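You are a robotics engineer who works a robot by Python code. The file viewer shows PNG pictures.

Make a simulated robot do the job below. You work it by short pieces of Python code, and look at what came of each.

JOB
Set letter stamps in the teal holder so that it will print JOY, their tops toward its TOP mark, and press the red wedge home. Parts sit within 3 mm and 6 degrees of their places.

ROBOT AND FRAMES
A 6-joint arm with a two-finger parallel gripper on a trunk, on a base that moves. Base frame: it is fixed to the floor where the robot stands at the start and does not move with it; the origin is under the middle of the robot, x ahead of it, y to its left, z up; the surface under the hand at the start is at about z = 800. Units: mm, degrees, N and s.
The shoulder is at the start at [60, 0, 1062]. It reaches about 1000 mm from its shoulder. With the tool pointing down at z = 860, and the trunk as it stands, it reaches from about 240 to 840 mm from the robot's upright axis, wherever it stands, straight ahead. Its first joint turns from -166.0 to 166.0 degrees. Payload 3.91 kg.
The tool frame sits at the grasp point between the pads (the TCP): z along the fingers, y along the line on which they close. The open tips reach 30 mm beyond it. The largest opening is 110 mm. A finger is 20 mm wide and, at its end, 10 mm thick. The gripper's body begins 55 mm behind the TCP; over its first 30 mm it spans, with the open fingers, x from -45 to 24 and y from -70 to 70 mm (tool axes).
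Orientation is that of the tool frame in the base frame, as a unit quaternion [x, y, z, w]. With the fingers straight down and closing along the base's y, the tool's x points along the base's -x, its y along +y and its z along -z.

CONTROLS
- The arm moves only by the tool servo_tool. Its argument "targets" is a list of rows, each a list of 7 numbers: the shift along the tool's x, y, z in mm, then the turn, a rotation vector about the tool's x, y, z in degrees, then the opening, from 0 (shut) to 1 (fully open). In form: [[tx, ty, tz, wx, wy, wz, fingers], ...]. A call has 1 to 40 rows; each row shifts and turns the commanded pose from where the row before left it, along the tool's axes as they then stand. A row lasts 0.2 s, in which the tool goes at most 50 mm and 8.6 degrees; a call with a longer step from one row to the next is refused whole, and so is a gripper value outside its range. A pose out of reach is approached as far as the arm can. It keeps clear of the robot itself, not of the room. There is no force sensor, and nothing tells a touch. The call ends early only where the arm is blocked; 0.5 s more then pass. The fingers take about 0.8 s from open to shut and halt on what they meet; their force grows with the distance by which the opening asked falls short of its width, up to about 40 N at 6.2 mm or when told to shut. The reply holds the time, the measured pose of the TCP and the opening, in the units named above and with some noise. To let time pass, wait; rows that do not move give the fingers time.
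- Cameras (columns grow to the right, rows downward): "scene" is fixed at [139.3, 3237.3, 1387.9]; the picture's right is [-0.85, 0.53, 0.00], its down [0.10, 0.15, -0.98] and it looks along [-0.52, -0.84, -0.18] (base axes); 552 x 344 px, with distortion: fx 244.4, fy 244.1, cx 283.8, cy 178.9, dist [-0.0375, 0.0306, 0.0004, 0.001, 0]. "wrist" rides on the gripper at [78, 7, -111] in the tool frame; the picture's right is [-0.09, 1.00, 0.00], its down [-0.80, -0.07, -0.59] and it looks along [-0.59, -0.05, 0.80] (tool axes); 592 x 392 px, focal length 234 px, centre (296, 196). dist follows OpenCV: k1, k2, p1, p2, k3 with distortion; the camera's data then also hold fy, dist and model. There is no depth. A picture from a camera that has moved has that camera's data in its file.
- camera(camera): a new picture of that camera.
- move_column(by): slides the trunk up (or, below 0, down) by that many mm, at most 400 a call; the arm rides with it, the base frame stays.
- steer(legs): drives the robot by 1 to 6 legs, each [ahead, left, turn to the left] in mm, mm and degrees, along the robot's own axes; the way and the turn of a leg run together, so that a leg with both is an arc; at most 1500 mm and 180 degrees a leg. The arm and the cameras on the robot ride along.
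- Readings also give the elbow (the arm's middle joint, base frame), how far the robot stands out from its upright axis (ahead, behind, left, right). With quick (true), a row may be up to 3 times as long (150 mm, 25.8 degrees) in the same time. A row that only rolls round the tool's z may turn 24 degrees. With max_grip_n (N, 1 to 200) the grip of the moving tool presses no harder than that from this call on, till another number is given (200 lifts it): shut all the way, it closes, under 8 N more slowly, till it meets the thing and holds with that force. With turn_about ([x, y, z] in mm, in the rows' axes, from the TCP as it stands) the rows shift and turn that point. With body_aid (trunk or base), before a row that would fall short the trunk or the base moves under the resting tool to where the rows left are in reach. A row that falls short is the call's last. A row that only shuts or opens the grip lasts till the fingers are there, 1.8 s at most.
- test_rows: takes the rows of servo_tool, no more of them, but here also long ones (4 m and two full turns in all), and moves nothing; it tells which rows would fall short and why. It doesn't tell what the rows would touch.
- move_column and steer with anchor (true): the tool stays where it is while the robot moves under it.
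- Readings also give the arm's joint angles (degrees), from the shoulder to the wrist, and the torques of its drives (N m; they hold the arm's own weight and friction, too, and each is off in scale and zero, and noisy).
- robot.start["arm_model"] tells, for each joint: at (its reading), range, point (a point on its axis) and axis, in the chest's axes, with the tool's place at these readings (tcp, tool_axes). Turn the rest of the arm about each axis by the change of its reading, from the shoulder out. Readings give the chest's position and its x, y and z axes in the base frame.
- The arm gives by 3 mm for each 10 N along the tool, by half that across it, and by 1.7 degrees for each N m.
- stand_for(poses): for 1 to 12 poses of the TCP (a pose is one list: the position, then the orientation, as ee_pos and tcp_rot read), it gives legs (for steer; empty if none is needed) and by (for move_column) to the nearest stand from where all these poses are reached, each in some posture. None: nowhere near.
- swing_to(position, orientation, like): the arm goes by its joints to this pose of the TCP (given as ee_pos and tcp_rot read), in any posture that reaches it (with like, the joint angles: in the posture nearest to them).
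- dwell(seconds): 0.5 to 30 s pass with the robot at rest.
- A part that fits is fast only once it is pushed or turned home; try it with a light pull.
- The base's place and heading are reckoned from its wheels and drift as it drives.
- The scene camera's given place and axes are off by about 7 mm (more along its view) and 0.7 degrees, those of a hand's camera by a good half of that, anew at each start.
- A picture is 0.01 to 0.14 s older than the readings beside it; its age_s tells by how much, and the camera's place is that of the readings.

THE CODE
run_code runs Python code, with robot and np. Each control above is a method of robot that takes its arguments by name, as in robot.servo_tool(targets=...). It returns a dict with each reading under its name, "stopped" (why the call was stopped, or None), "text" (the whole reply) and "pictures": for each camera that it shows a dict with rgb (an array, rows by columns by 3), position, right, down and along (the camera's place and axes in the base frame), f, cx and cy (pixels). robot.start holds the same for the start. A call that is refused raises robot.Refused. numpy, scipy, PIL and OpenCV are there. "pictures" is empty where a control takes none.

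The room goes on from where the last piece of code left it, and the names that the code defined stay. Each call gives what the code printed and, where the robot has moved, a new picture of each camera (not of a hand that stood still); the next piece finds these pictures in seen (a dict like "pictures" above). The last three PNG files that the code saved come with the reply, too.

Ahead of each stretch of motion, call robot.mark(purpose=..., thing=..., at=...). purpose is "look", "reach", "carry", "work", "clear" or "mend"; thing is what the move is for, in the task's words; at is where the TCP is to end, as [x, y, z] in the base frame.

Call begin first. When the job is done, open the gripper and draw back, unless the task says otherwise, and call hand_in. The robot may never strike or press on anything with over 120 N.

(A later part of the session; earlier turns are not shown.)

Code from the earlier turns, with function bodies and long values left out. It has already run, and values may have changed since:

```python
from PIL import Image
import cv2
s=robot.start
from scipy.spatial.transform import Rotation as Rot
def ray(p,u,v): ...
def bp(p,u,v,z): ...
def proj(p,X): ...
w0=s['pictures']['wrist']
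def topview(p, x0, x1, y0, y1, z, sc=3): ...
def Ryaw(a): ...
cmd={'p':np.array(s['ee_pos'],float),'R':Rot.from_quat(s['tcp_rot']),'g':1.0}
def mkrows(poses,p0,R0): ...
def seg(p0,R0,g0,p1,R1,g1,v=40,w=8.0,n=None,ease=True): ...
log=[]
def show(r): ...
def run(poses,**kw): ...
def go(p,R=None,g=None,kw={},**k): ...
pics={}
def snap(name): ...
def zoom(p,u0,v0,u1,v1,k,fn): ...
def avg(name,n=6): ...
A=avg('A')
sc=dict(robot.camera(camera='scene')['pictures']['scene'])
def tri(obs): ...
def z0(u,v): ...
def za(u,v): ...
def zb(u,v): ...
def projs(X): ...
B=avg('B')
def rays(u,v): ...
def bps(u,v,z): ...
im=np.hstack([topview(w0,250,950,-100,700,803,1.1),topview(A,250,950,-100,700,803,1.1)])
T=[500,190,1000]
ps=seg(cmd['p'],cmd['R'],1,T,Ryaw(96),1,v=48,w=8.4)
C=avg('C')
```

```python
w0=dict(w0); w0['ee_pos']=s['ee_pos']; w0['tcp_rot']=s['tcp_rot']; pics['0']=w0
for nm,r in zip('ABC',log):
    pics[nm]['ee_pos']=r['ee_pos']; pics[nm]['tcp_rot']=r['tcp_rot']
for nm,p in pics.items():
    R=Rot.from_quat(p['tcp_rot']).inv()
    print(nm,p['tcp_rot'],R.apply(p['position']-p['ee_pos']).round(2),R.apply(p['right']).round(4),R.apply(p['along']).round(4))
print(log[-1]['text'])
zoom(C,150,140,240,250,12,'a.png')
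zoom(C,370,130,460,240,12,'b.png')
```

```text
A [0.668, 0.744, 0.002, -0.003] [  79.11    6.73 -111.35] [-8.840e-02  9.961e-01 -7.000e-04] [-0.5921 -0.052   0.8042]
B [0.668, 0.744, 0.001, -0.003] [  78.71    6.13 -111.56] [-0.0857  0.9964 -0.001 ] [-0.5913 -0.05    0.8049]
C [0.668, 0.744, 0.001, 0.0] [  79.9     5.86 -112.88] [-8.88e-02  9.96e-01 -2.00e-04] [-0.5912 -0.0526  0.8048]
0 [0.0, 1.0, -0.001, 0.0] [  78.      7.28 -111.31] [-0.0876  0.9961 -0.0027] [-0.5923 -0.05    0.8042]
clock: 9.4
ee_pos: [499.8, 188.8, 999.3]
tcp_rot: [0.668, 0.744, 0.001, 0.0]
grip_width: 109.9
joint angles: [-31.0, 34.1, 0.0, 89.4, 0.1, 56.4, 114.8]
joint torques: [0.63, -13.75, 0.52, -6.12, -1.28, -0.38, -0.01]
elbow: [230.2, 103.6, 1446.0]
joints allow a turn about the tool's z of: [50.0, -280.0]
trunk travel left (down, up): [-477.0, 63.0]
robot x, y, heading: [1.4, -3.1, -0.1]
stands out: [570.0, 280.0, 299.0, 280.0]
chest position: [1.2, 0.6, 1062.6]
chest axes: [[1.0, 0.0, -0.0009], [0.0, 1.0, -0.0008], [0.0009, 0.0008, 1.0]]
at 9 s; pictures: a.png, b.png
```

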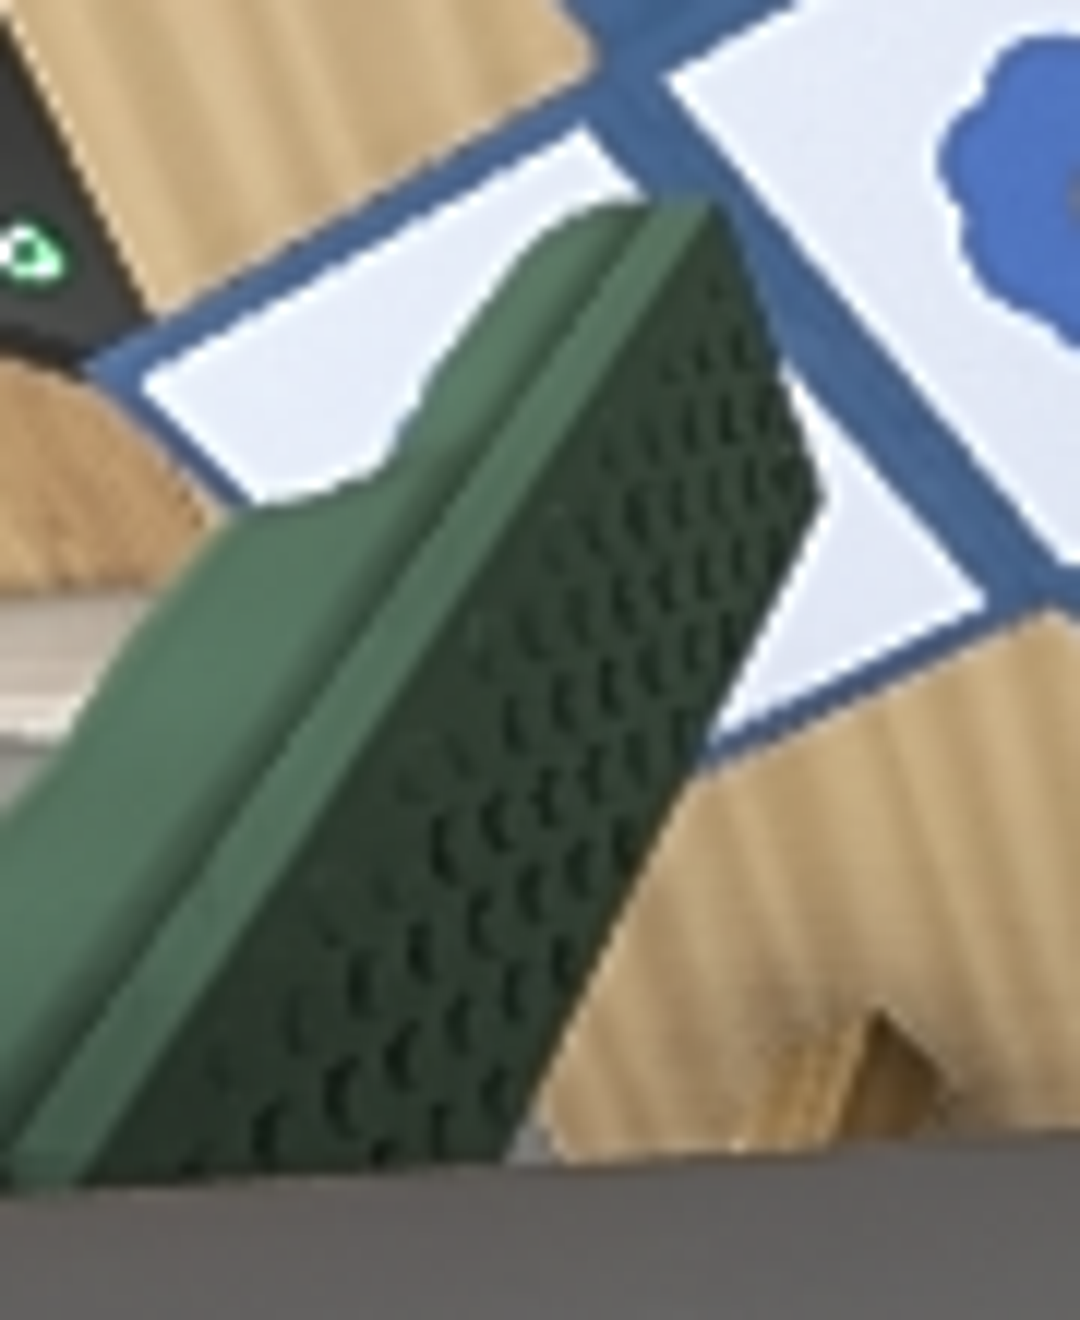

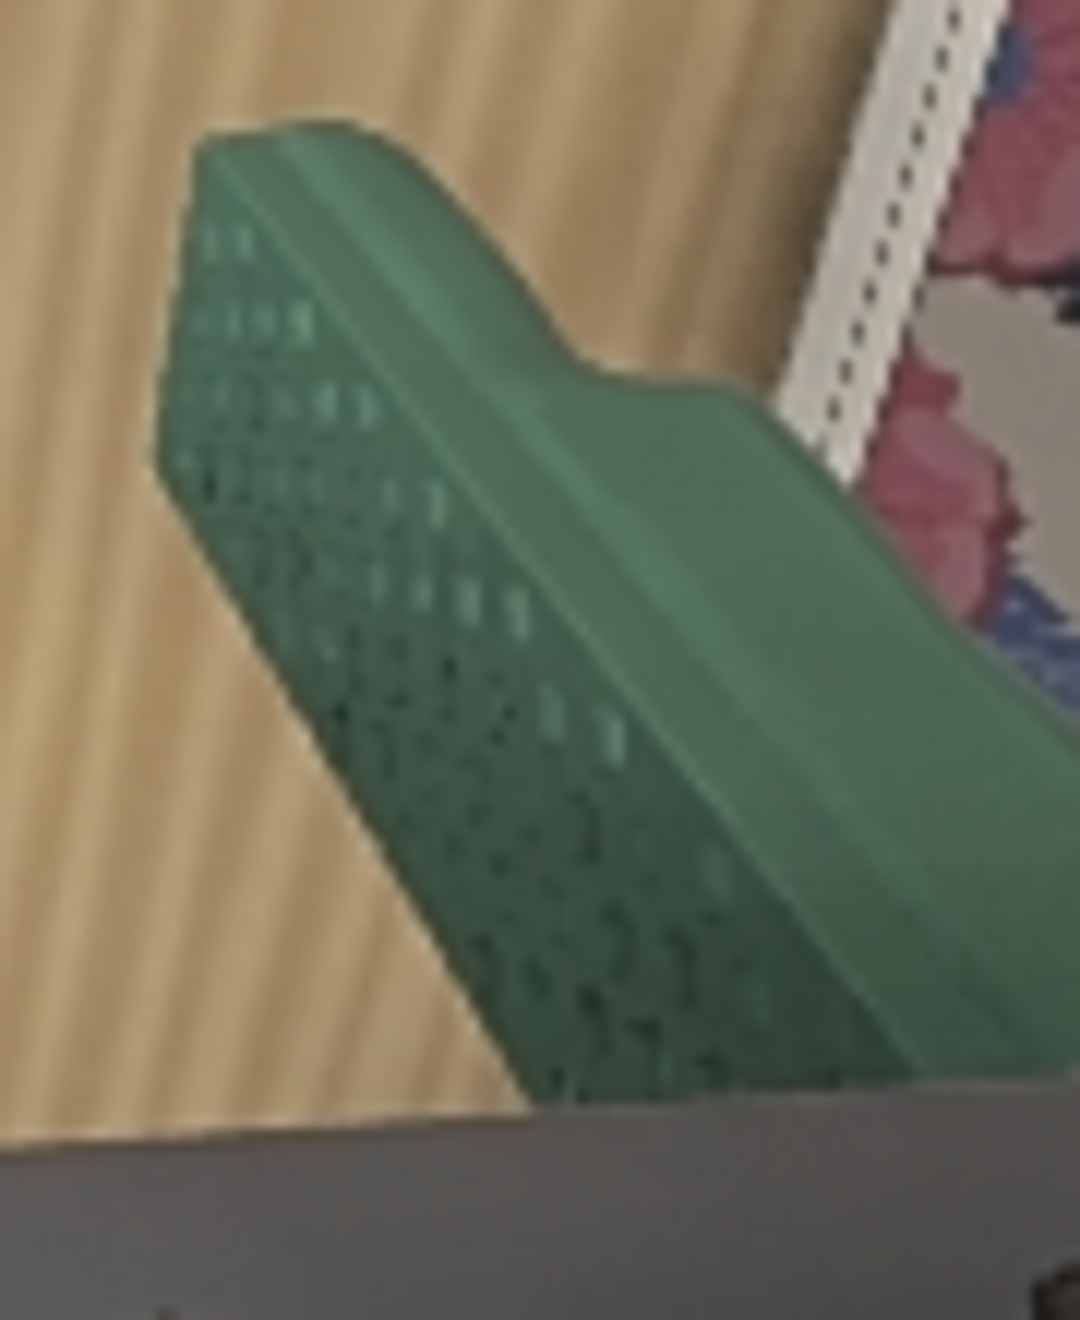

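```python
from scipy.optimize import least_squares
def Rc(p): 
    M=np.stack([p['right'],p['down'],p['along']],1); U,_,Vt=np.linalg.svd(M); return U@Vt
# nominal mount
R0=Rot.from_quat(w0['tcp_rot']).as_matrix()
Rm=Rot.from_matrix([Rot.from_quat(p['tcp_rot']).as_matrix().T@Rc(p) for p in pics.values()]).mean().as_matrix()
tm=np.array([78.0,7.2,-111.3])
cal=np.zeros(7); dpose={}
def cam(p,c=None,dp=None):
    c=cal if c is None else c
    R=Rc(p); t=p['position']+R@c[3:6]; R=R@Rot.from_rotvec(np.radians(c[:3])).as_matrix()
    if dp is None: dp=dpose.get(id(p))
    if dp is not None:
        R=Rot.from_rotvec(np.radians(dp[:3])).as_matrix()@R; t=t+dp[3:]
    return R,t,234.2*(1+c[6]/100)
def P(p,X,c=None,dp=None):
    R,t,f=cam(p,c,dp); d=(np.asarray(X,float)-t)@R
    return np.stack([296+f*d[...,0]/d[...,2],196+f*d[...,1]/d[...,2]],-1)
def BP(p,uv,z):
    R,t,f=cam(p); uv=np.asarray(uv,float)
    d=np.stack([(uv[...,0]-296)/f,(uv[...,1]-196)/f,np.ones(uv.shape[:-1])],-1)@R.T
    return t+d*((z-t[2])/d[...,2])[...,None]
def toolpose(p):
    R=Rc(p)@Rm.T; return R,p['position']-R@tm
toolcam={'position':tm,'right':Rm[:,0],'down':Rm[:,1],'along':Rm[:,2]}
def TV(p,x0,x1,y0,y1,z,k=3,img=None):
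    xs=x1-(np.arange(int((x1-x0)*k))+.5)/k; ys=y1-(np.arange(int((y1-y0)*k))+.5)/k
    X,Y=np.meshgrid(xs,ys,indexing='ij'); uv=P(p,np.stack([X,Y,np.full_like(X,z)],-1))-.5
    return cv2.remap(p['rgb'] if img is None else img,uv[...,0].astype(np.float32),uv[...,1].astype(np.float32),cv2.INTER_CUBIC)
fL1=(150+715/12,140+200/12); fL2=(150+826/12,140+495/12); fR1=(370+198/12,130+140/12); fR2=(370+152/12,130+462/12)
for n,uv,X in [('L1',fL1,(10,-55,30)),('L2',fL2,(-10,-55,30)),('R1',fR1,(10,55,30)),('R2',fR2,(-10,55,30))]:
    print(n,np.round(uv,1),P(toolcam,X).round(1),BP(toolcam,uv,30).round(1))
ims=[TV(pics[k],280,880,-400,320,803,1.2) for k in '0ABC']
Image.fromarray(np.vstack([np.hstack(ims[:2]),np.hstack(ims[2:])])).save('a.png')
```

```text
L1 [209.6 156.7] [212.3 158.7] [ 11.7 -56.3  30. ]
L2 [218.8 181.2] [220.6 183.6] [ -7.9 -55.7  30. ]
R1 [386.5 141.7] [378.6 145.2] [12.  59.8 30. ]
R2 [382.7 168.5] [375.1 171.9] [-7.7 59.9 30. ]
at 9 s; pictures: a.png
```

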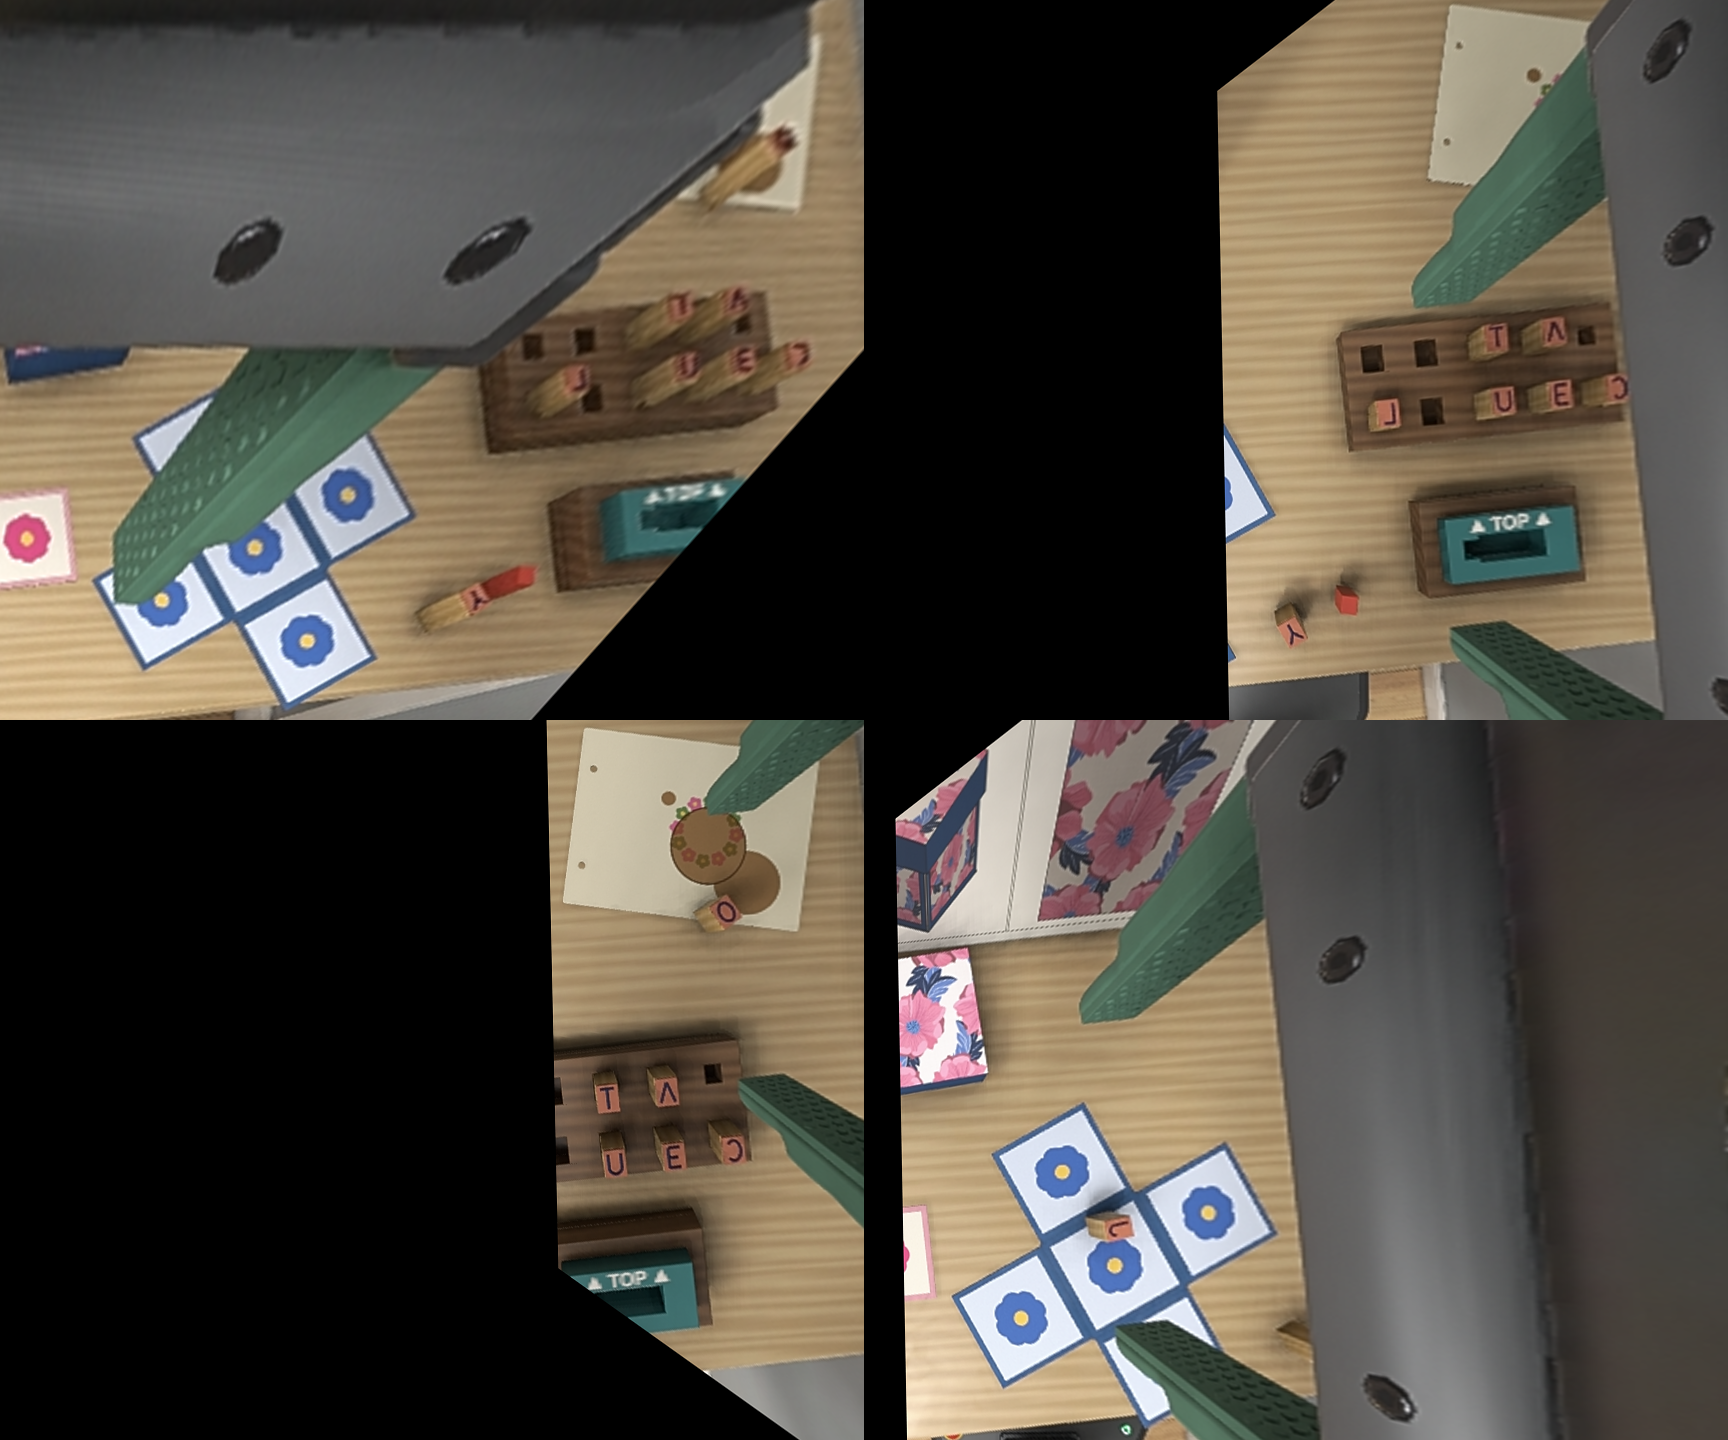

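```python
T=[463,124,915]
ps=seg(cmd['p'],cmd['R'],1,T,Ryaw(191.5),45/110,v=48,w=8.4)
print(robot.test_rows(targets=mkrows(ps,cmd['p'],cmd['R']))['text'])
robot.mark(purpose='reach',thing='letter stamp J',at=[462,124,853])
r=run(ps)
```

```text
every row is in reach
t 13.3 pos [463.5, 124.2, 914.8] err [ 0.5  0.2 -0.2] yaw -168.6 roterr [-0.02  0.23 -0.14] grip 48.9 stopped None
  j [-25.9, 38.2, 0.0, 102.5, 0.0, 39.5, 14.5] tq [0.2, -13.48, 0.89, -4.44, -1.15, -0.34, 0.0] base [1.4, -3.1, -0.1] chest [1.2, 0.4, 1062.6]
at 13 s; pictures: scene, wrist
```

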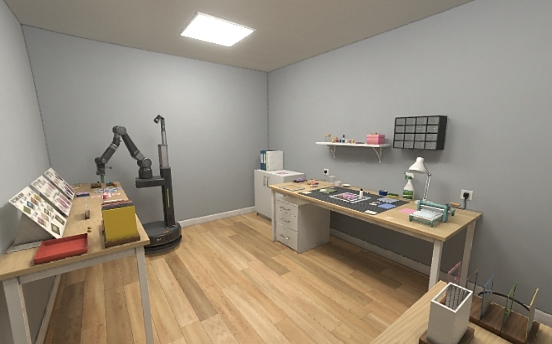

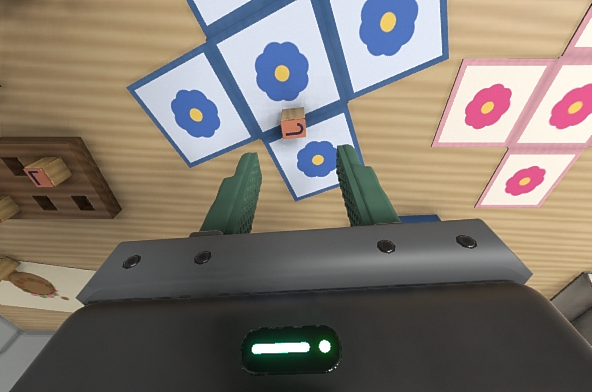

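```python
D=avg('D'); Rt,tt=toolpose(D); print(tt.round(2),np.degrees((Rot.from_matrix(Rt)*cmd['R'].inv()).as_rotvec()).round(2))
zoom(D,0,0,592,260,3,'a.png')
zoom(D,230,90,350,210,10,'b.png')
```

```text
[463.37 123.83 915.65] [-0.15  0.17 -0.2 ]
at 13 s; pictures: a.png, b.png
```

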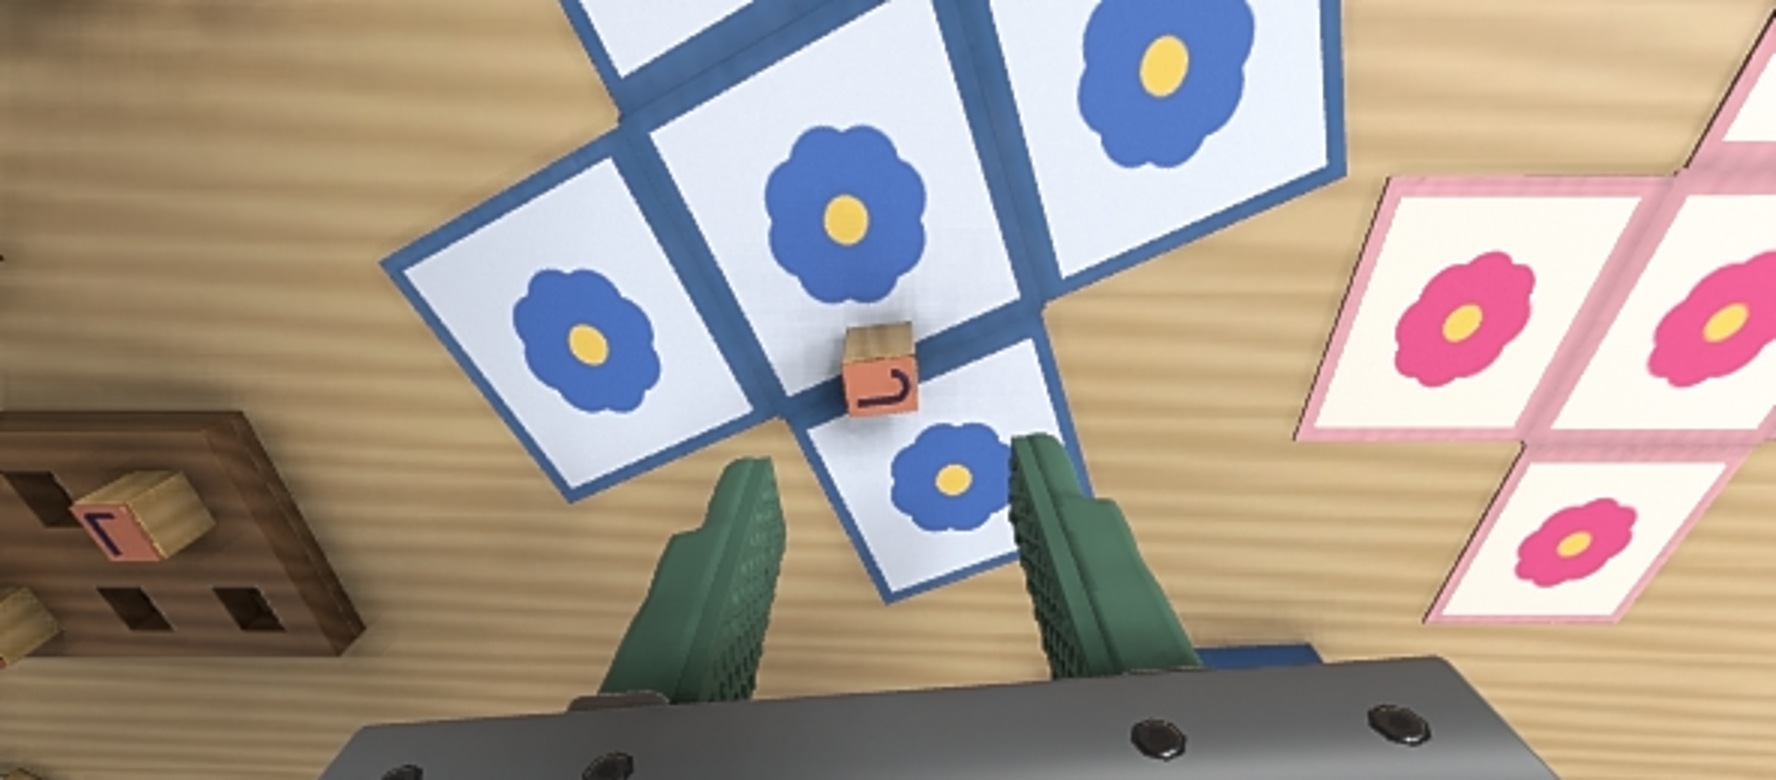

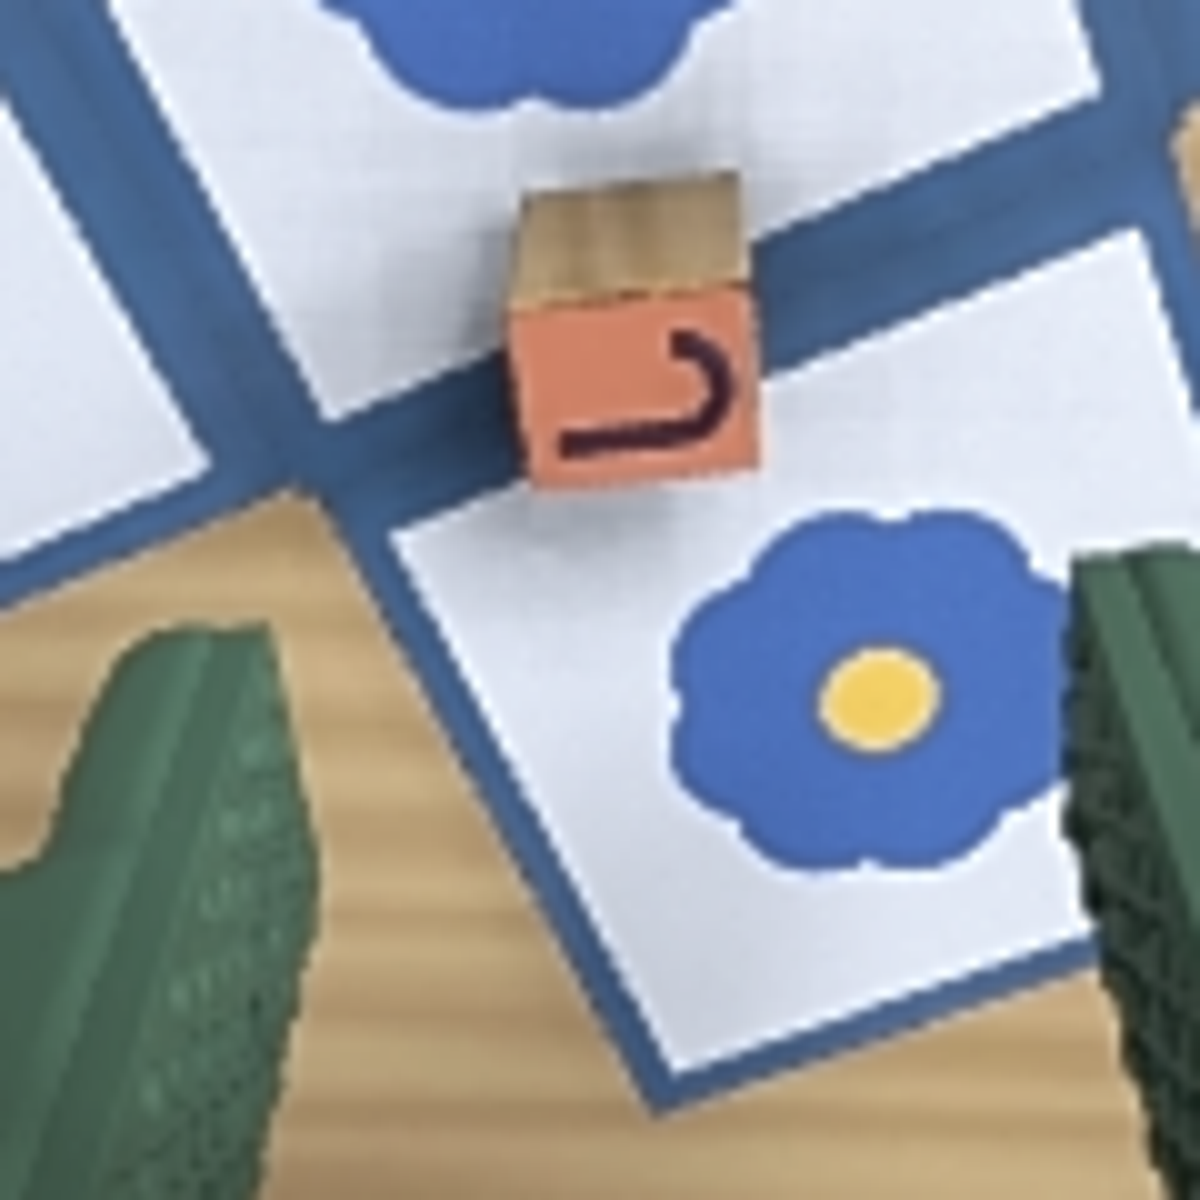

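```python
def gmask(p):
    im=p['rgb'].astype(int); m=np.zeros((392,592),np.uint8)
    cv2.fillPoly(m,[np.array([[0,392],[0,345],[74,300],[110,234],[490,214],[535,275],[592,330],[592,392]])],1)
    g=((im[...,1]>im[...,0]*1.2+2)&(im[...,1]>im[...,2]*1.1)).astype(np.uint8); g[:135]=0; g[:,:120]=0; g[:,490:]=0
    g=cv2.morphologyEx(g,cv2.MORPH_OPEN,np.ones((3,3)))
    return cv2.dilate(m|g,np.ones((5,5)))
def patch(p,X,r,k=3):
    a=(np.arange(int(2*r*k))+.5)/k-r
    Xg,Yg=np.meshgrid(X[0]-a,X[1]-a,indexing='ij'); uv=P(p,np.stack([Xg,Yg,np.full_like(Xg,X[2])],-1))-.5
    if 'mask' not in p: p['mask']=gmask(p)|p.get('extra',0)
    if uv[...,0].min()<0 or uv[...,0].max()>591 or uv[...,1].min()<0 or uv[...,1].max()>391: return None
    u,v=uv[...,0].astype(np.float32),uv[...,1].astype(np.float32)
    if cv2.remap(p['mask'],u,v,cv2.INTER_NEAREST).any(): return None
    res=np.sqrt(abs(np.cross(uv[1,0]-uv[0,0],uv[0,1]-uv[0,0])))*k
    return cv2.remap(p['rgb'].astype(np.float32),u,v,cv2.INTER_CUBIC),res
def match(X,r,names,srch=5,thr=0.85):
    k=3; c={}
    for n in names:
        q=patch(pics[n],X,r)
        if q is not None: c[n]=q
    if len(c)<2: return {}
    ref=max(c,key=lambda n:c[n][1]); out={ref:P(pics[ref],X)}
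    for n in c:
        if n==ref: continue
        q=patch(pics[n],X,r+srch)
        s_=srch
        if q is None: s_=2; q=patch(pics[n],X,r+2)
        if q is None: continue
        sg=max(0.3,0.5*k*np.sqrt(max(0,1/c[n][1]**2-1/c[ref][1]**2)))
        t=cv2.GaussianBlur(c[ref][0],(0,0),sg)
        m=cv2.matchTemplate(q[0],t,cv2.TM_CCOEFF_NORMED); _,mx,_,(j,i)=cv2.minMaxLoc(m)
        if mx<thr or not(0<i<m.shape[0]-1 and 0<j<m.shape[1]-1): continue
        g=np.array([m[i+1,j]-m[i-1,j],m[i,j+1]-m[i,j-1]])/2
        hxy=(m[i+1,j+1]+m[i-1,j-1]-m[i+1,j-1]-m[i-1,j+1])/4
        H=np.array([[m[i+1,j]+m[i-1,j]-2*mx,hxy],[hxy,m[i,j+1]+m[i,j-1]-2*mx]])
        ev=np.linalg.eigvalsh(-H)
        if ev[0]<0.1*ev[1]: continue
        d=(np.array([i,j])-np.linalg.solve(H,g))/k-s_
        out[n]=P(pics[n],[X[0]-d[0],X[1]-d[1],X[2]])
    return out if len(out)>1 else {}
LM=[]
def addlm(n,uvs,z,r,grp): 
    for uv in uvs: LM.append(dict(X=BP(pics[n],np.array(uv)/3,z),r=r,grp=grp))
addlm('D',[(846,220),(588,344),(953,480),(1163,66)],803.5,8,'card')
addlm('D',[(400,268),(572,490),(890,594),(1332,168),(625,122),(1040,303),(778,412),(1310,430),(1396,192)],803.5,8,'card')
addlm('D',[(1462,322),(1574,543),(1725,322),(1440,616),(1618,616)],803.5,8,'card2')
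addlm('C',[(622,155),(470,262),(932,255),(487,515)],803.5,8,'card')
addlm('B',[(1025,50),(1455,130),(1112,108),(1349,151),(1217,342),(920,567)],803,8,'paper')
addlm('A',[(1087,349),(1080,439),(982,448),(1064,643)],821,13,'rack')
addlm('A',[(986,381),(986,548),(989,615),(1087,541),(1078,609)],838,7,'rstamp')
addlm('A',[(796,511),(804,553),(813,592)],824,8,'holder')
addlm('D',[(882,386)],838,8,'J')
addlm('A',[(553,175)],838,8,'Y')
def rematch(names,**k):
    for l in LM: l['obs']=match(l['X'],l['r'],names,**k)
rematch('0ABCD',srch=7)
for l in LM: print(l['grp'],l['X'].round(1),list(l['obs']))
```

```text
card [420.8 107.4 803.5] ['D', 'C']
card [464.6  29.3 803.5] ['D', '0', 'C']
card [499.1 151.3 803.5] ['D', 'C']
card [376.8 185.3 803.5] ['D', 'C']
card [448.  -22.9 803.5] ['D', '0', 'A']
card [518.   16.3 803.5] ['D', 'C']
card [551.7 134.7 803.5] ['D', 'C']
card [393.5 239.  803.5] ['D', 'C']
card [403.9  47.3 803.5] ['D', '0', 'C']
card [436.9 167.8 803.5] ['D', 'C']
card [480.5  89.1 803.5] ['D', 'C']
card [467.2 268.4 803.5] ['C', '0', 'D']
card [397.  259.6 803.5] ['D', '0', 'C']
card2 [428.2 298.6 803.5] ['D', '0']
card2 [499.6 388.1 803.5] ['D', '0']
card2 [419.3 379.2 803.5] ['D', '0']
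card2 [538.2 358.  803.5] ['D', '0']
card2 [530.3 429.8 803.5] ['D', '0']
card [398.1 241.6 803.5] ['D', 'C']
card [328.7 203.2 803.5] ['C', '0']
card [516.3 209.2 803.5] ['C', '0']
card [297.8  84.1 803.5] ['C', '0']
paper [ 729.1 -150.5  803. ] ['B', 'A']
paper [ 870.8 -167.9  803. ] ['B', 'A']
paper [ 758.8 -164.5  803. ] ['B', 'A']
paper [ 838.9 -174.4  803. ] ['B', 'A']
paper [ 814.  -236.8  803. ] []
paper [ 706.2 -342.8  803. ] ['B', '0']
rack [575.3 -97.2 821. ] ['A', 'D']
rack [ 579.8 -139.3  821. ] ['D', 'A']
rack [ 534.  -144.8  821. ] ['D', '0']
rack [ 593.3 -265.5  821. ] []
rstamp [ 530.1 -106.2  838. ] []
rstamp [ 538.6 -190.3  838. ] ['B', 'A']
rstamp [ 544.5 -232.4  838. ] ['B', 'A']
rstamp [ 587.8 -185.2  838. ] ['B', 'A']
rstamp [ 590.9 -227.5  838. ] ['B', 'A']
holder [ 443.8 -179.2  824. ] []
holder [ 446.5 -204.2  824. ] []
holder [ 450.1 -229.4  824. ] []
J [455.2 121.7 838. ] []
Y [366.1 -33.6 838. ] ['A', '0']
at 13 s; pictures: none, as the robot has not moved
```

```python
def BA(names,fing=True,freef=False,sp=0.4,sr=0.08,verbose=True):
    global cal
    L=[l for l in LM if len(l.get('obs',{}))>1]
    grps=sorted({l['grp'] for l in L})
    x0=np.concatenate([cal,np.zeros(6*len(names)),[np.mean([l['X'][2] for l in L if l['grp']==g]) for g in grps],[30,0,10],np.concatenate([l['X'][:2] for l in L])])
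    o1=7+6*len(names); o2=o1+len(grps); o3=o2+3
    gi=np.array([grps.index(l['grp']) for l in L])
    idx={n:[i for i,l in enumerate(L) if n in l['obs']] for n in names}
    ob={n:np.array([L[i]['obs'][n] for i in idx[n]]).reshape(-1,2) for n in names}
    def f(x,parts=False):
        c=x[:7]; X=np.c_[x[o3:].reshape(-1,2),x[o1:o2][gi]]; r=[]
        for k,n in enumerate(names):
            r.append(((P(pics[n],X[idx[n]],c,x[7+6*k:13+6*k])-ob[n])/0.25).ravel())
        if parts: return r
        dp=x[7:o1].reshape(-1,6)
        r+= [(dp[:,:3]/sr).ravel(),(dp[:,3:]/sp).ravel(),c[:3]/0.4,c[3:6]/3,[c[6]/(1.0 if freef else 0.01)]]
        zt,dy,hw=x[o2:o3]; r.append([(zt-30)/3,dy/1,(hw-10)/0.5])
        if fing:
            Xf=np.array([[hw,-55-dy,zt],[-hw,-55-dy,zt],[hw,55+dy,zt],[-hw,55+dy,zt]])
            r.append(((P(toolcam,Xf,c,np.zeros(6))-np.array([fL1,fL2,fR1,fR2]))/0.5).ravel())
        return np.concatenate(r)
    S=least_squares(f,x0,loss='soft_l1',f_scale=2); x=S.x; sd=np.sqrt(np.diag(np.linalg.inv(S.jac.T@S.jac)))
    cal=x[:7].copy()
    for k,n in enumerate(names): dpose[id(pics[n])]=x[7+6*k:13+6*k].copy()
    for i,l in enumerate(L): l['X']=np.array([*x[o3+2*i:o3+2*i+2],x[o1+gi[i]]])
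    if verbose:
        print('cost',round(S.cost,1),'cal',cal.round(2),'sd',sd[:7].round(2),'cam in tool',cam(toolcam)[1].round(2))
        print('z',{g:(round(x[o1+i],1),round(sd[o1+i],1)) for i,g in enumerate(grps)},'finger',x[o2:o3].round(2))
        for n,r in zip(names,f(x,True)): print(' ',n,len(r)//2,'rms px %.2f'%(0.25*np.sqrt(np.mean(r**2))),dpose[id(pics[n])].round(2))
        print(' fingers at z=zt',BP(toolcam,np.array([fL1,fL2,fR1,fR2]),x[o2]).round(1).tolist())
BA('0ABCD',fing=False)
rematch('0ABCD',srch=4,thr=0.8)
BA('0ABCD',fing=False)
BA('0ABCD',fing=False,freef=True)
BA('0ABCD',fing=True,freef=True)
BA('0ABCD',fing=True)
```

```text
cost 9.5 cal [-0.01 -0.22  0.15  0.26  3.84  2.62 -0.  ] sd [0.1  0.08 0.09 0.57 2.16 2.89 0.01] cam in tool [  73.35    7.05 -111.47]
z {'Y': (np.float64(838.3), np.float64(3.6)), 'card': (np.float64(806.2), np.float64(3.6)), 'card2': (np.float64(806.5), np.float64(3.6)), 'paper': (np.float64(806.5), np.float64(3.7)), 'rack': (np.float64(823.8), np.float64(3.7)), 'rstamp': (np.float64(845.3), np.float64(3.6))} finger [30.  0. 10.]
  0 16 rms px 0.11 [ 0.02 -0.02 -0.08 -0.    0.14  0.03]
  A 12 rms px 0.06 [ 0.01 -0.01  0.05  0.01  0.08  0.1 ]
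  B 9 rms px 0.05 [ 0.03 -0.01 -0.01  0.07  0.05 -0.27]
  C 16 rms px 0.07 [-0.03  0.02  0.04 -0.12 -0.19  0.01]
  D 22 rms px 0.05 [-0.03  0.01 -0.02  0.04 -0.08  0.12]
 fingers at z=zt [[7.2, -57.1, 30.0], [-12.5, -56.6, 30.0], [7.1, 59.1, 30.0], [-12.6, 59.2, 30.0]]
cost 10.1 cal [-0.01 -0.22  0.16  0.22  3.85  2.63 -0.  ] sd [0.09 0.08 0.09 0.56 2.17 2.89 0.01] cam in tool [  73.34    7.01 -111.47]
z {'Y': (np.float64(838.4), np.float64(3.6)), 'card': (np.float64(806.2), np.float64(3.6)), 'card2': (np.float64(806.6), np.float64(3.6)), 'paper': (np.float64(806.4), np.float64(3.7)), 'rack': (np.float64(823.7), np.float64(3.6)), 'rstamp': (np.float64(845.2), np.float64(3.6))} finger [30.  0. 10.]
  0 18 rms px 0.11 [ 0.01 -0.02 -0.08  0.01  0.14  0.03]
  A 14 rms px 0.06 [ 0.02 -0.01  0.06  0.    0.06  0.06]
  B 11 rms px 0.05 [ 0.02 -0.01 -0.02  0.08  0.07 -0.24]
  C 16 rms px 0.07 [-0.03  0.02  0.04 -0.12 -0.18  0.02]
  D 22 rms px 0.05 [-0.02  0.02 -0.02  0.03 -0.09  0.12]
 fingers at z=zt [[7.2, -57.1, 30.0], [-12.5, -56.6, 30.0], [7.1, 59.1, 30.0], [-12.7, 59.2, 30.0]]
cost 9.9 cal [ 0.01 -0.21  0.16  0.25  4.13  2.77 -0.18] sd [0.1  0.08 0.09 0.56 2.25 2.96 0.3 ] cam in tool [  73.03    7.01 -111.52]
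z {'Y': (np.float64(838.6), np.float64(3.7)), 'card': (np.float64(806.5), np.float64(3.7)), 'card2': (np.float64(806.8), np.float64(3.7)), 'paper': (np.float64(806.8), np.float64(3.8)), 'rack': (np.float64(824.0), np.float64(3.7)), 'rstamp': (np.float64(845.5), np.float64(3.7))} finger [30.  0. 10.]
  0 18 rms px 0.11 [ 0.02 -0.02 -0.07  0.03  0.14  0.02]
  A 14 rms px 0.06 [ 0.01 -0.    0.05 -0.    0.03  0.01]
  B 11 rms px 0.05 [ 0.02 -0.02 -0.02  0.09  0.07 -0.2 ]
  C 16 rms px 0.07 [-0.03  0.02  0.04 -0.14 -0.15  0.03]
  D 22 rms px 0.05 [-0.03  0.01 -0.02  0.01 -0.09  0.14]
 fingers at z=zt [[6.9, -57.2, 30.0], [-12.7, -56.6, 30.0], [6.9, 59.2, 30.0], [-12.9, 59.3, 30.0]]
cost 15.5 cal [-0.02 -0.2   0.2  -1.03  2.13  5.12 -0.02] sd [0.1  0.08 0.08 0.29 1.52 2.28 0.29] cam in tool [  73.36    5.76 -108.45]
z {'Y': (np.float64(835.9), np.float64(2.7)), 'card': (np.float64(803.7), np.float64(2.6)), 'card2': (np.float64(804.3), np.float64(2.7)), 'paper': (np.float64(803.7), np.float64(2.8)), 'rack': (np.float64(820.9), np.float64(2.7)), 'rstamp': (np.float64(842.4), np.float64(2.7))} finger [27.9   0.91  9.58]
  0 18 rms px 0.12 [ 0.02 -0.02 -0.08  0.01  0.16  0.01]
  A 14 rms px 0.06 [ 0.02 -0.02  0.07  0.16  0.01 -0.07]
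  B 11 rms px 0.05 [ 0.02 -0.02 -0.01  0.1   0.05 -0.15]
  C 16 rms px 0.07 [-0.09 -0.02  0.06  0.1  -0.55 -0.04]
  D 22 rms px 0.05 [ 0.01  0.06 -0.01 -0.41  0.25  0.25]
 fingers at z=zt [[9.6, -56.0, 27.9], [-9.4, -55.5, 27.9], [9.4, 56.1, 27.9], [-9.6, 56.1, 27.9]]
cost 15.5 cal [-0.03 -0.2   0.2  -1.02  2.12  5.08 -0.  ] sd [0.09 0.08 0.08 0.29 1.51 2.19 0.01] cam in tool [  73.38    5.77 -108.48]
z {'Y': (np.float64(835.9), np.float64(2.7)), 'card': (np.float64(803.7), np.float64(2.6)), 'card2': (np.float64(804.3), np.float64(2.7)), 'paper': (np.float64(803.7), np.float64(2.8)), 'rack': (np.float64(820.9), np.float64(2.7)), 'rstamp': (np.float64(842.4), np.float64(2.7))} finger [27.91  0.92  9.58]
  0 18 rms px 0.12 [ 0.02 -0.02 -0.08  0.01  0.16  0.01]
  A 14 rms px 0.06 [ 0.02 -0.02  0.07  0.16  0.01 -0.07]
  B 11 rms px 0.05 [ 0.02 -0.02 -0.01  0.1   0.05 -0.15]
  C 16 rms px 0.07 [-0.09 -0.02  0.06  0.1  -0.55 -0.04]
  D 22 rms px 0.05 [ 0.01  0.06 -0.01 -0.41  0.25  0.25]
 fingers at z=zt [[9.6, -56.0, 27.9], [-9.4, -55.5, 27.9], [9.4, 56.1, 27.9], [-9.6, 56.1, 27.9]]
at 13 s; pictures: none, as the robot has not moved
```

```python
import inspect
src=inspect.getsource(BA) if False else None
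def BA(names,fing=True,freef=False,sp=0.4,sr=0.08,verbose=True):
    global cal
    L=[l for l in LM if len(l.get('obs',{}))>1]
    grps=sorted({l['grp'] for l in L})
    x0=np.concatenate([cal,np.zeros(6*len(names)),[np.mean([l['X'][2] for l in L if l['grp']==g]) for g in grps],[0,0,10],np.concatenate([l['X'][:2] for l in L])])
    o1=7+6*len(names); o2=o1+len(grps); o3=o2+3
    gi=np.array([grps.index(l['grp']) for l in L])
    idx={n:[i for i,l in enumerate(L) if n in l['obs']] for n in names}
    ob={n:np.array([L[i]['obs'][n] for i in idx[n]]).reshape(-1,2) for n in names}
    def f(x,parts=False):
        c=x[:7]; X=np.c_[x[o3:].reshape(-1,2),x[o1:o2][gi]]; r=[]
        for k,n in enumerate(names):
            r.append(((P(pics[n],X[idx[n]],c,x[7+6*k:13+6*k])-ob[n])/0.2).ravel())
        if parts: return r
        dp=x[7:o1].reshape(-1,6)
        r+= [(dp[:,:3]/sr).ravel(),(dp[:,3:]/sp).ravel(),c[:3]/0.4,c[3:6]/[3,3,6],[c[6]/(1.0 if freef else 0.01)]]
        y0,dy,hw=x[o2:o3]; r.append([y0/0.3,dy/0.4,(hw-10)/0.5]); zt=30
        Xf=np.array([[hw,y0-55-dy,zt],[-hw,y0-55-dy,zt],[hw,y0+55+dy,zt],[-hw,y0+55+dy,zt]])
        r.append(((P(toolcam,Xf,c,np.zeros(6))-np.array([fL1,fL2,fR1,fR2]))/0.5).ravel())
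        return np.concatenate(r)
    S=least_squares(f,x0,loss='soft_l1',f_scale=2); x=S.x; sd=np.sqrt(np.diag(np.linalg.inv(S.jac.T@S.jac)))
    cal=x[:7].copy()
    for k,n in enumerate(names): dpose[id(pics[n])]=x[7+6*k:13+6*k].copy()
    for i,l in enumerate(L): l['X']=np.array([*x[o3+2*i:o3+2*i+2],x[o1+gi[i]]])
    if verbose:
        print('cost',round(S.cost,1),'cal',cal.round(2),'sd',sd[:7].round(2),'cam in tool',cam(toolcam)[1].round(2))
        print('z',{g:float(round(x[o1+i],1)) for i,g in enumerate(grps)},'finger',x[o2:o3].round(2))
        for n,r in zip(names,f(x,True)): print(' ',n,len(r)//2,'rms px %.2f'%(0.2*np.sqrt(np.mean(r**2))),dpose[id(pics[n])].round(2))
BA('0ABCD')
zc=[l['X'][2] for l in LM if l['grp']=='card'][0]
def boxpts(x,y,a,L,W,z0,z1):
    u=np.array([np.cos(np.radians(a)),np.sin(np.radians(a)),0]); v=np.array([-u[1],u[0],0]); c=np.array([x,y,0])
    return {(i,j,k):c+u*i*L/2+v*j*W/2+[0,0,(z0,z1)[k]] for i in(-1,1) for j in(-1,1) for k in(0,1)}
def fitbox(obs,x0,z0,fix={}):
    # obs: (pic,(u,v)); corners assigned by nearest with given level k
    x=np.array(x0,float)
    b=boxpts(*x[:5],z0,x[5]); keys=[min((kk for kk in b if kk[2]==k),key=lambda kk:np.linalg.norm(P(p,b[kk])-uv)) for p,uv,k in obs]
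    def f(x):
        b=boxpts(*x[:5],z0,x[5]); return np.concatenate([P(p,b[kk])-uv for (p,uv,k),kk in zip(obs,keys)]+[[(x[i]-v)*10 for i,v in fix.items()]])
    S=least_squares(f,x); print('box x,y,a,L,W,ztop',S.x.round(2),'rms',np.sqrt(np.mean(S.fun**2)).round(2)); return S.x
Z=lambda u0,v0,k:(lambda u,v:np.array([u0+u/k,v0+v/k]))
d=Z(230,90,10); c=Z(245,130,22)
obs=[(D,d(508,312),1),(D,d(752,282),1),(D,d(762,468),1),(D,d(530,492),1),(D,d(524,192),0),(D,d(740,172),0),(C,c(285,505),1),(C,c(545,485),1),(C,c(615,765),1),(C,c(380,810),1),(C,c(340,295),0),(C,c(580,250),0)]
Jb=fitbox(obs,[461,123,-78,19,15,839],zc)
print(BP(toolcam,np.array([d(272,622),d(322,872),d(1075,556),d(1062,828)]),30).round(1))
for z in (820,826,832):
    Image.fromarray(np.vstack([TV(pics[k],390,480,-270,-130,z,5) for k in 'AB0'])).save(f'h{z}.png')
Image.fromarray(np.hstack([np.array(Image.open(f'h{z}.png')) for z in (820,826,832)])).save('a.png')
import os
for z in (820,826,832): os.remove(f'h{z}.png')
```

```text
cost 17.9 cal [ 0.02 -0.23  0.21 -0.6   0.78  7.87 -0.  ] sd [0.08 0.07 0.07 0.39 0.31 0.85 0.01] cam in tool [  72.77    6.14 -105.43]
z {'Y': 832.6, 'card': 800.6, 'card2': 800.9, 'paper': 800.5, 'rack': 817.6, 'rstamp': 839.2} finger [0.4  0.46 9.52]
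  0 18 rms px 0.11 [ 0.   -0.03 -0.09  0.04  0.16  0.01]
  A 14 rms px 0.06 [ 0.03 -0.03  0.08  0.15  0.07 -0.02]
  B 11 rms px 0.05 [ 0.03 -0.02 -0.02  0.11  0.1  -0.23]
  C 16 rms px 0.06 [-0.07 -0.02  0.05  0.11 -0.35 -0.01]
  D 22 rms px 0.05 [-0.02  0.07 -0.02 -0.46 -0.01  0.25]
box x,y,a,L,W,ztop [459.61 120.74 -78.33  19.61  15.21 833.76] rms 0.32
[[  9.8 -24.3  30. ]
 [ -8.8 -24.5  30. ]
 [  9.6  26.1  30. ]
 [-10.   25.5  30. ]]
at 13 s; pictures: none, as the robot has not moved
```

```python
def gam(im,g=0.55): return (255*(im/255.)**g).astype(np.uint8)
def zoomg(p,u0,v0,u1,v1,k,fn,g=0.55):
    Image.fromarray(gam(p['rgb'][v0:v1,u0:u1],g)).resize(((u1-u0)*k,(v1-v0)*k),Image.BICUBIC).save(fn)
zoomg(A,220,130,295,220,14,'a.png')
zoomg(B,0,0,120,140,9,'b.png')
zoomg(w0,0,165,70,225,16,'c.png')
```

```text
at 13 s; pictures: a.png, b.png, c.png
```

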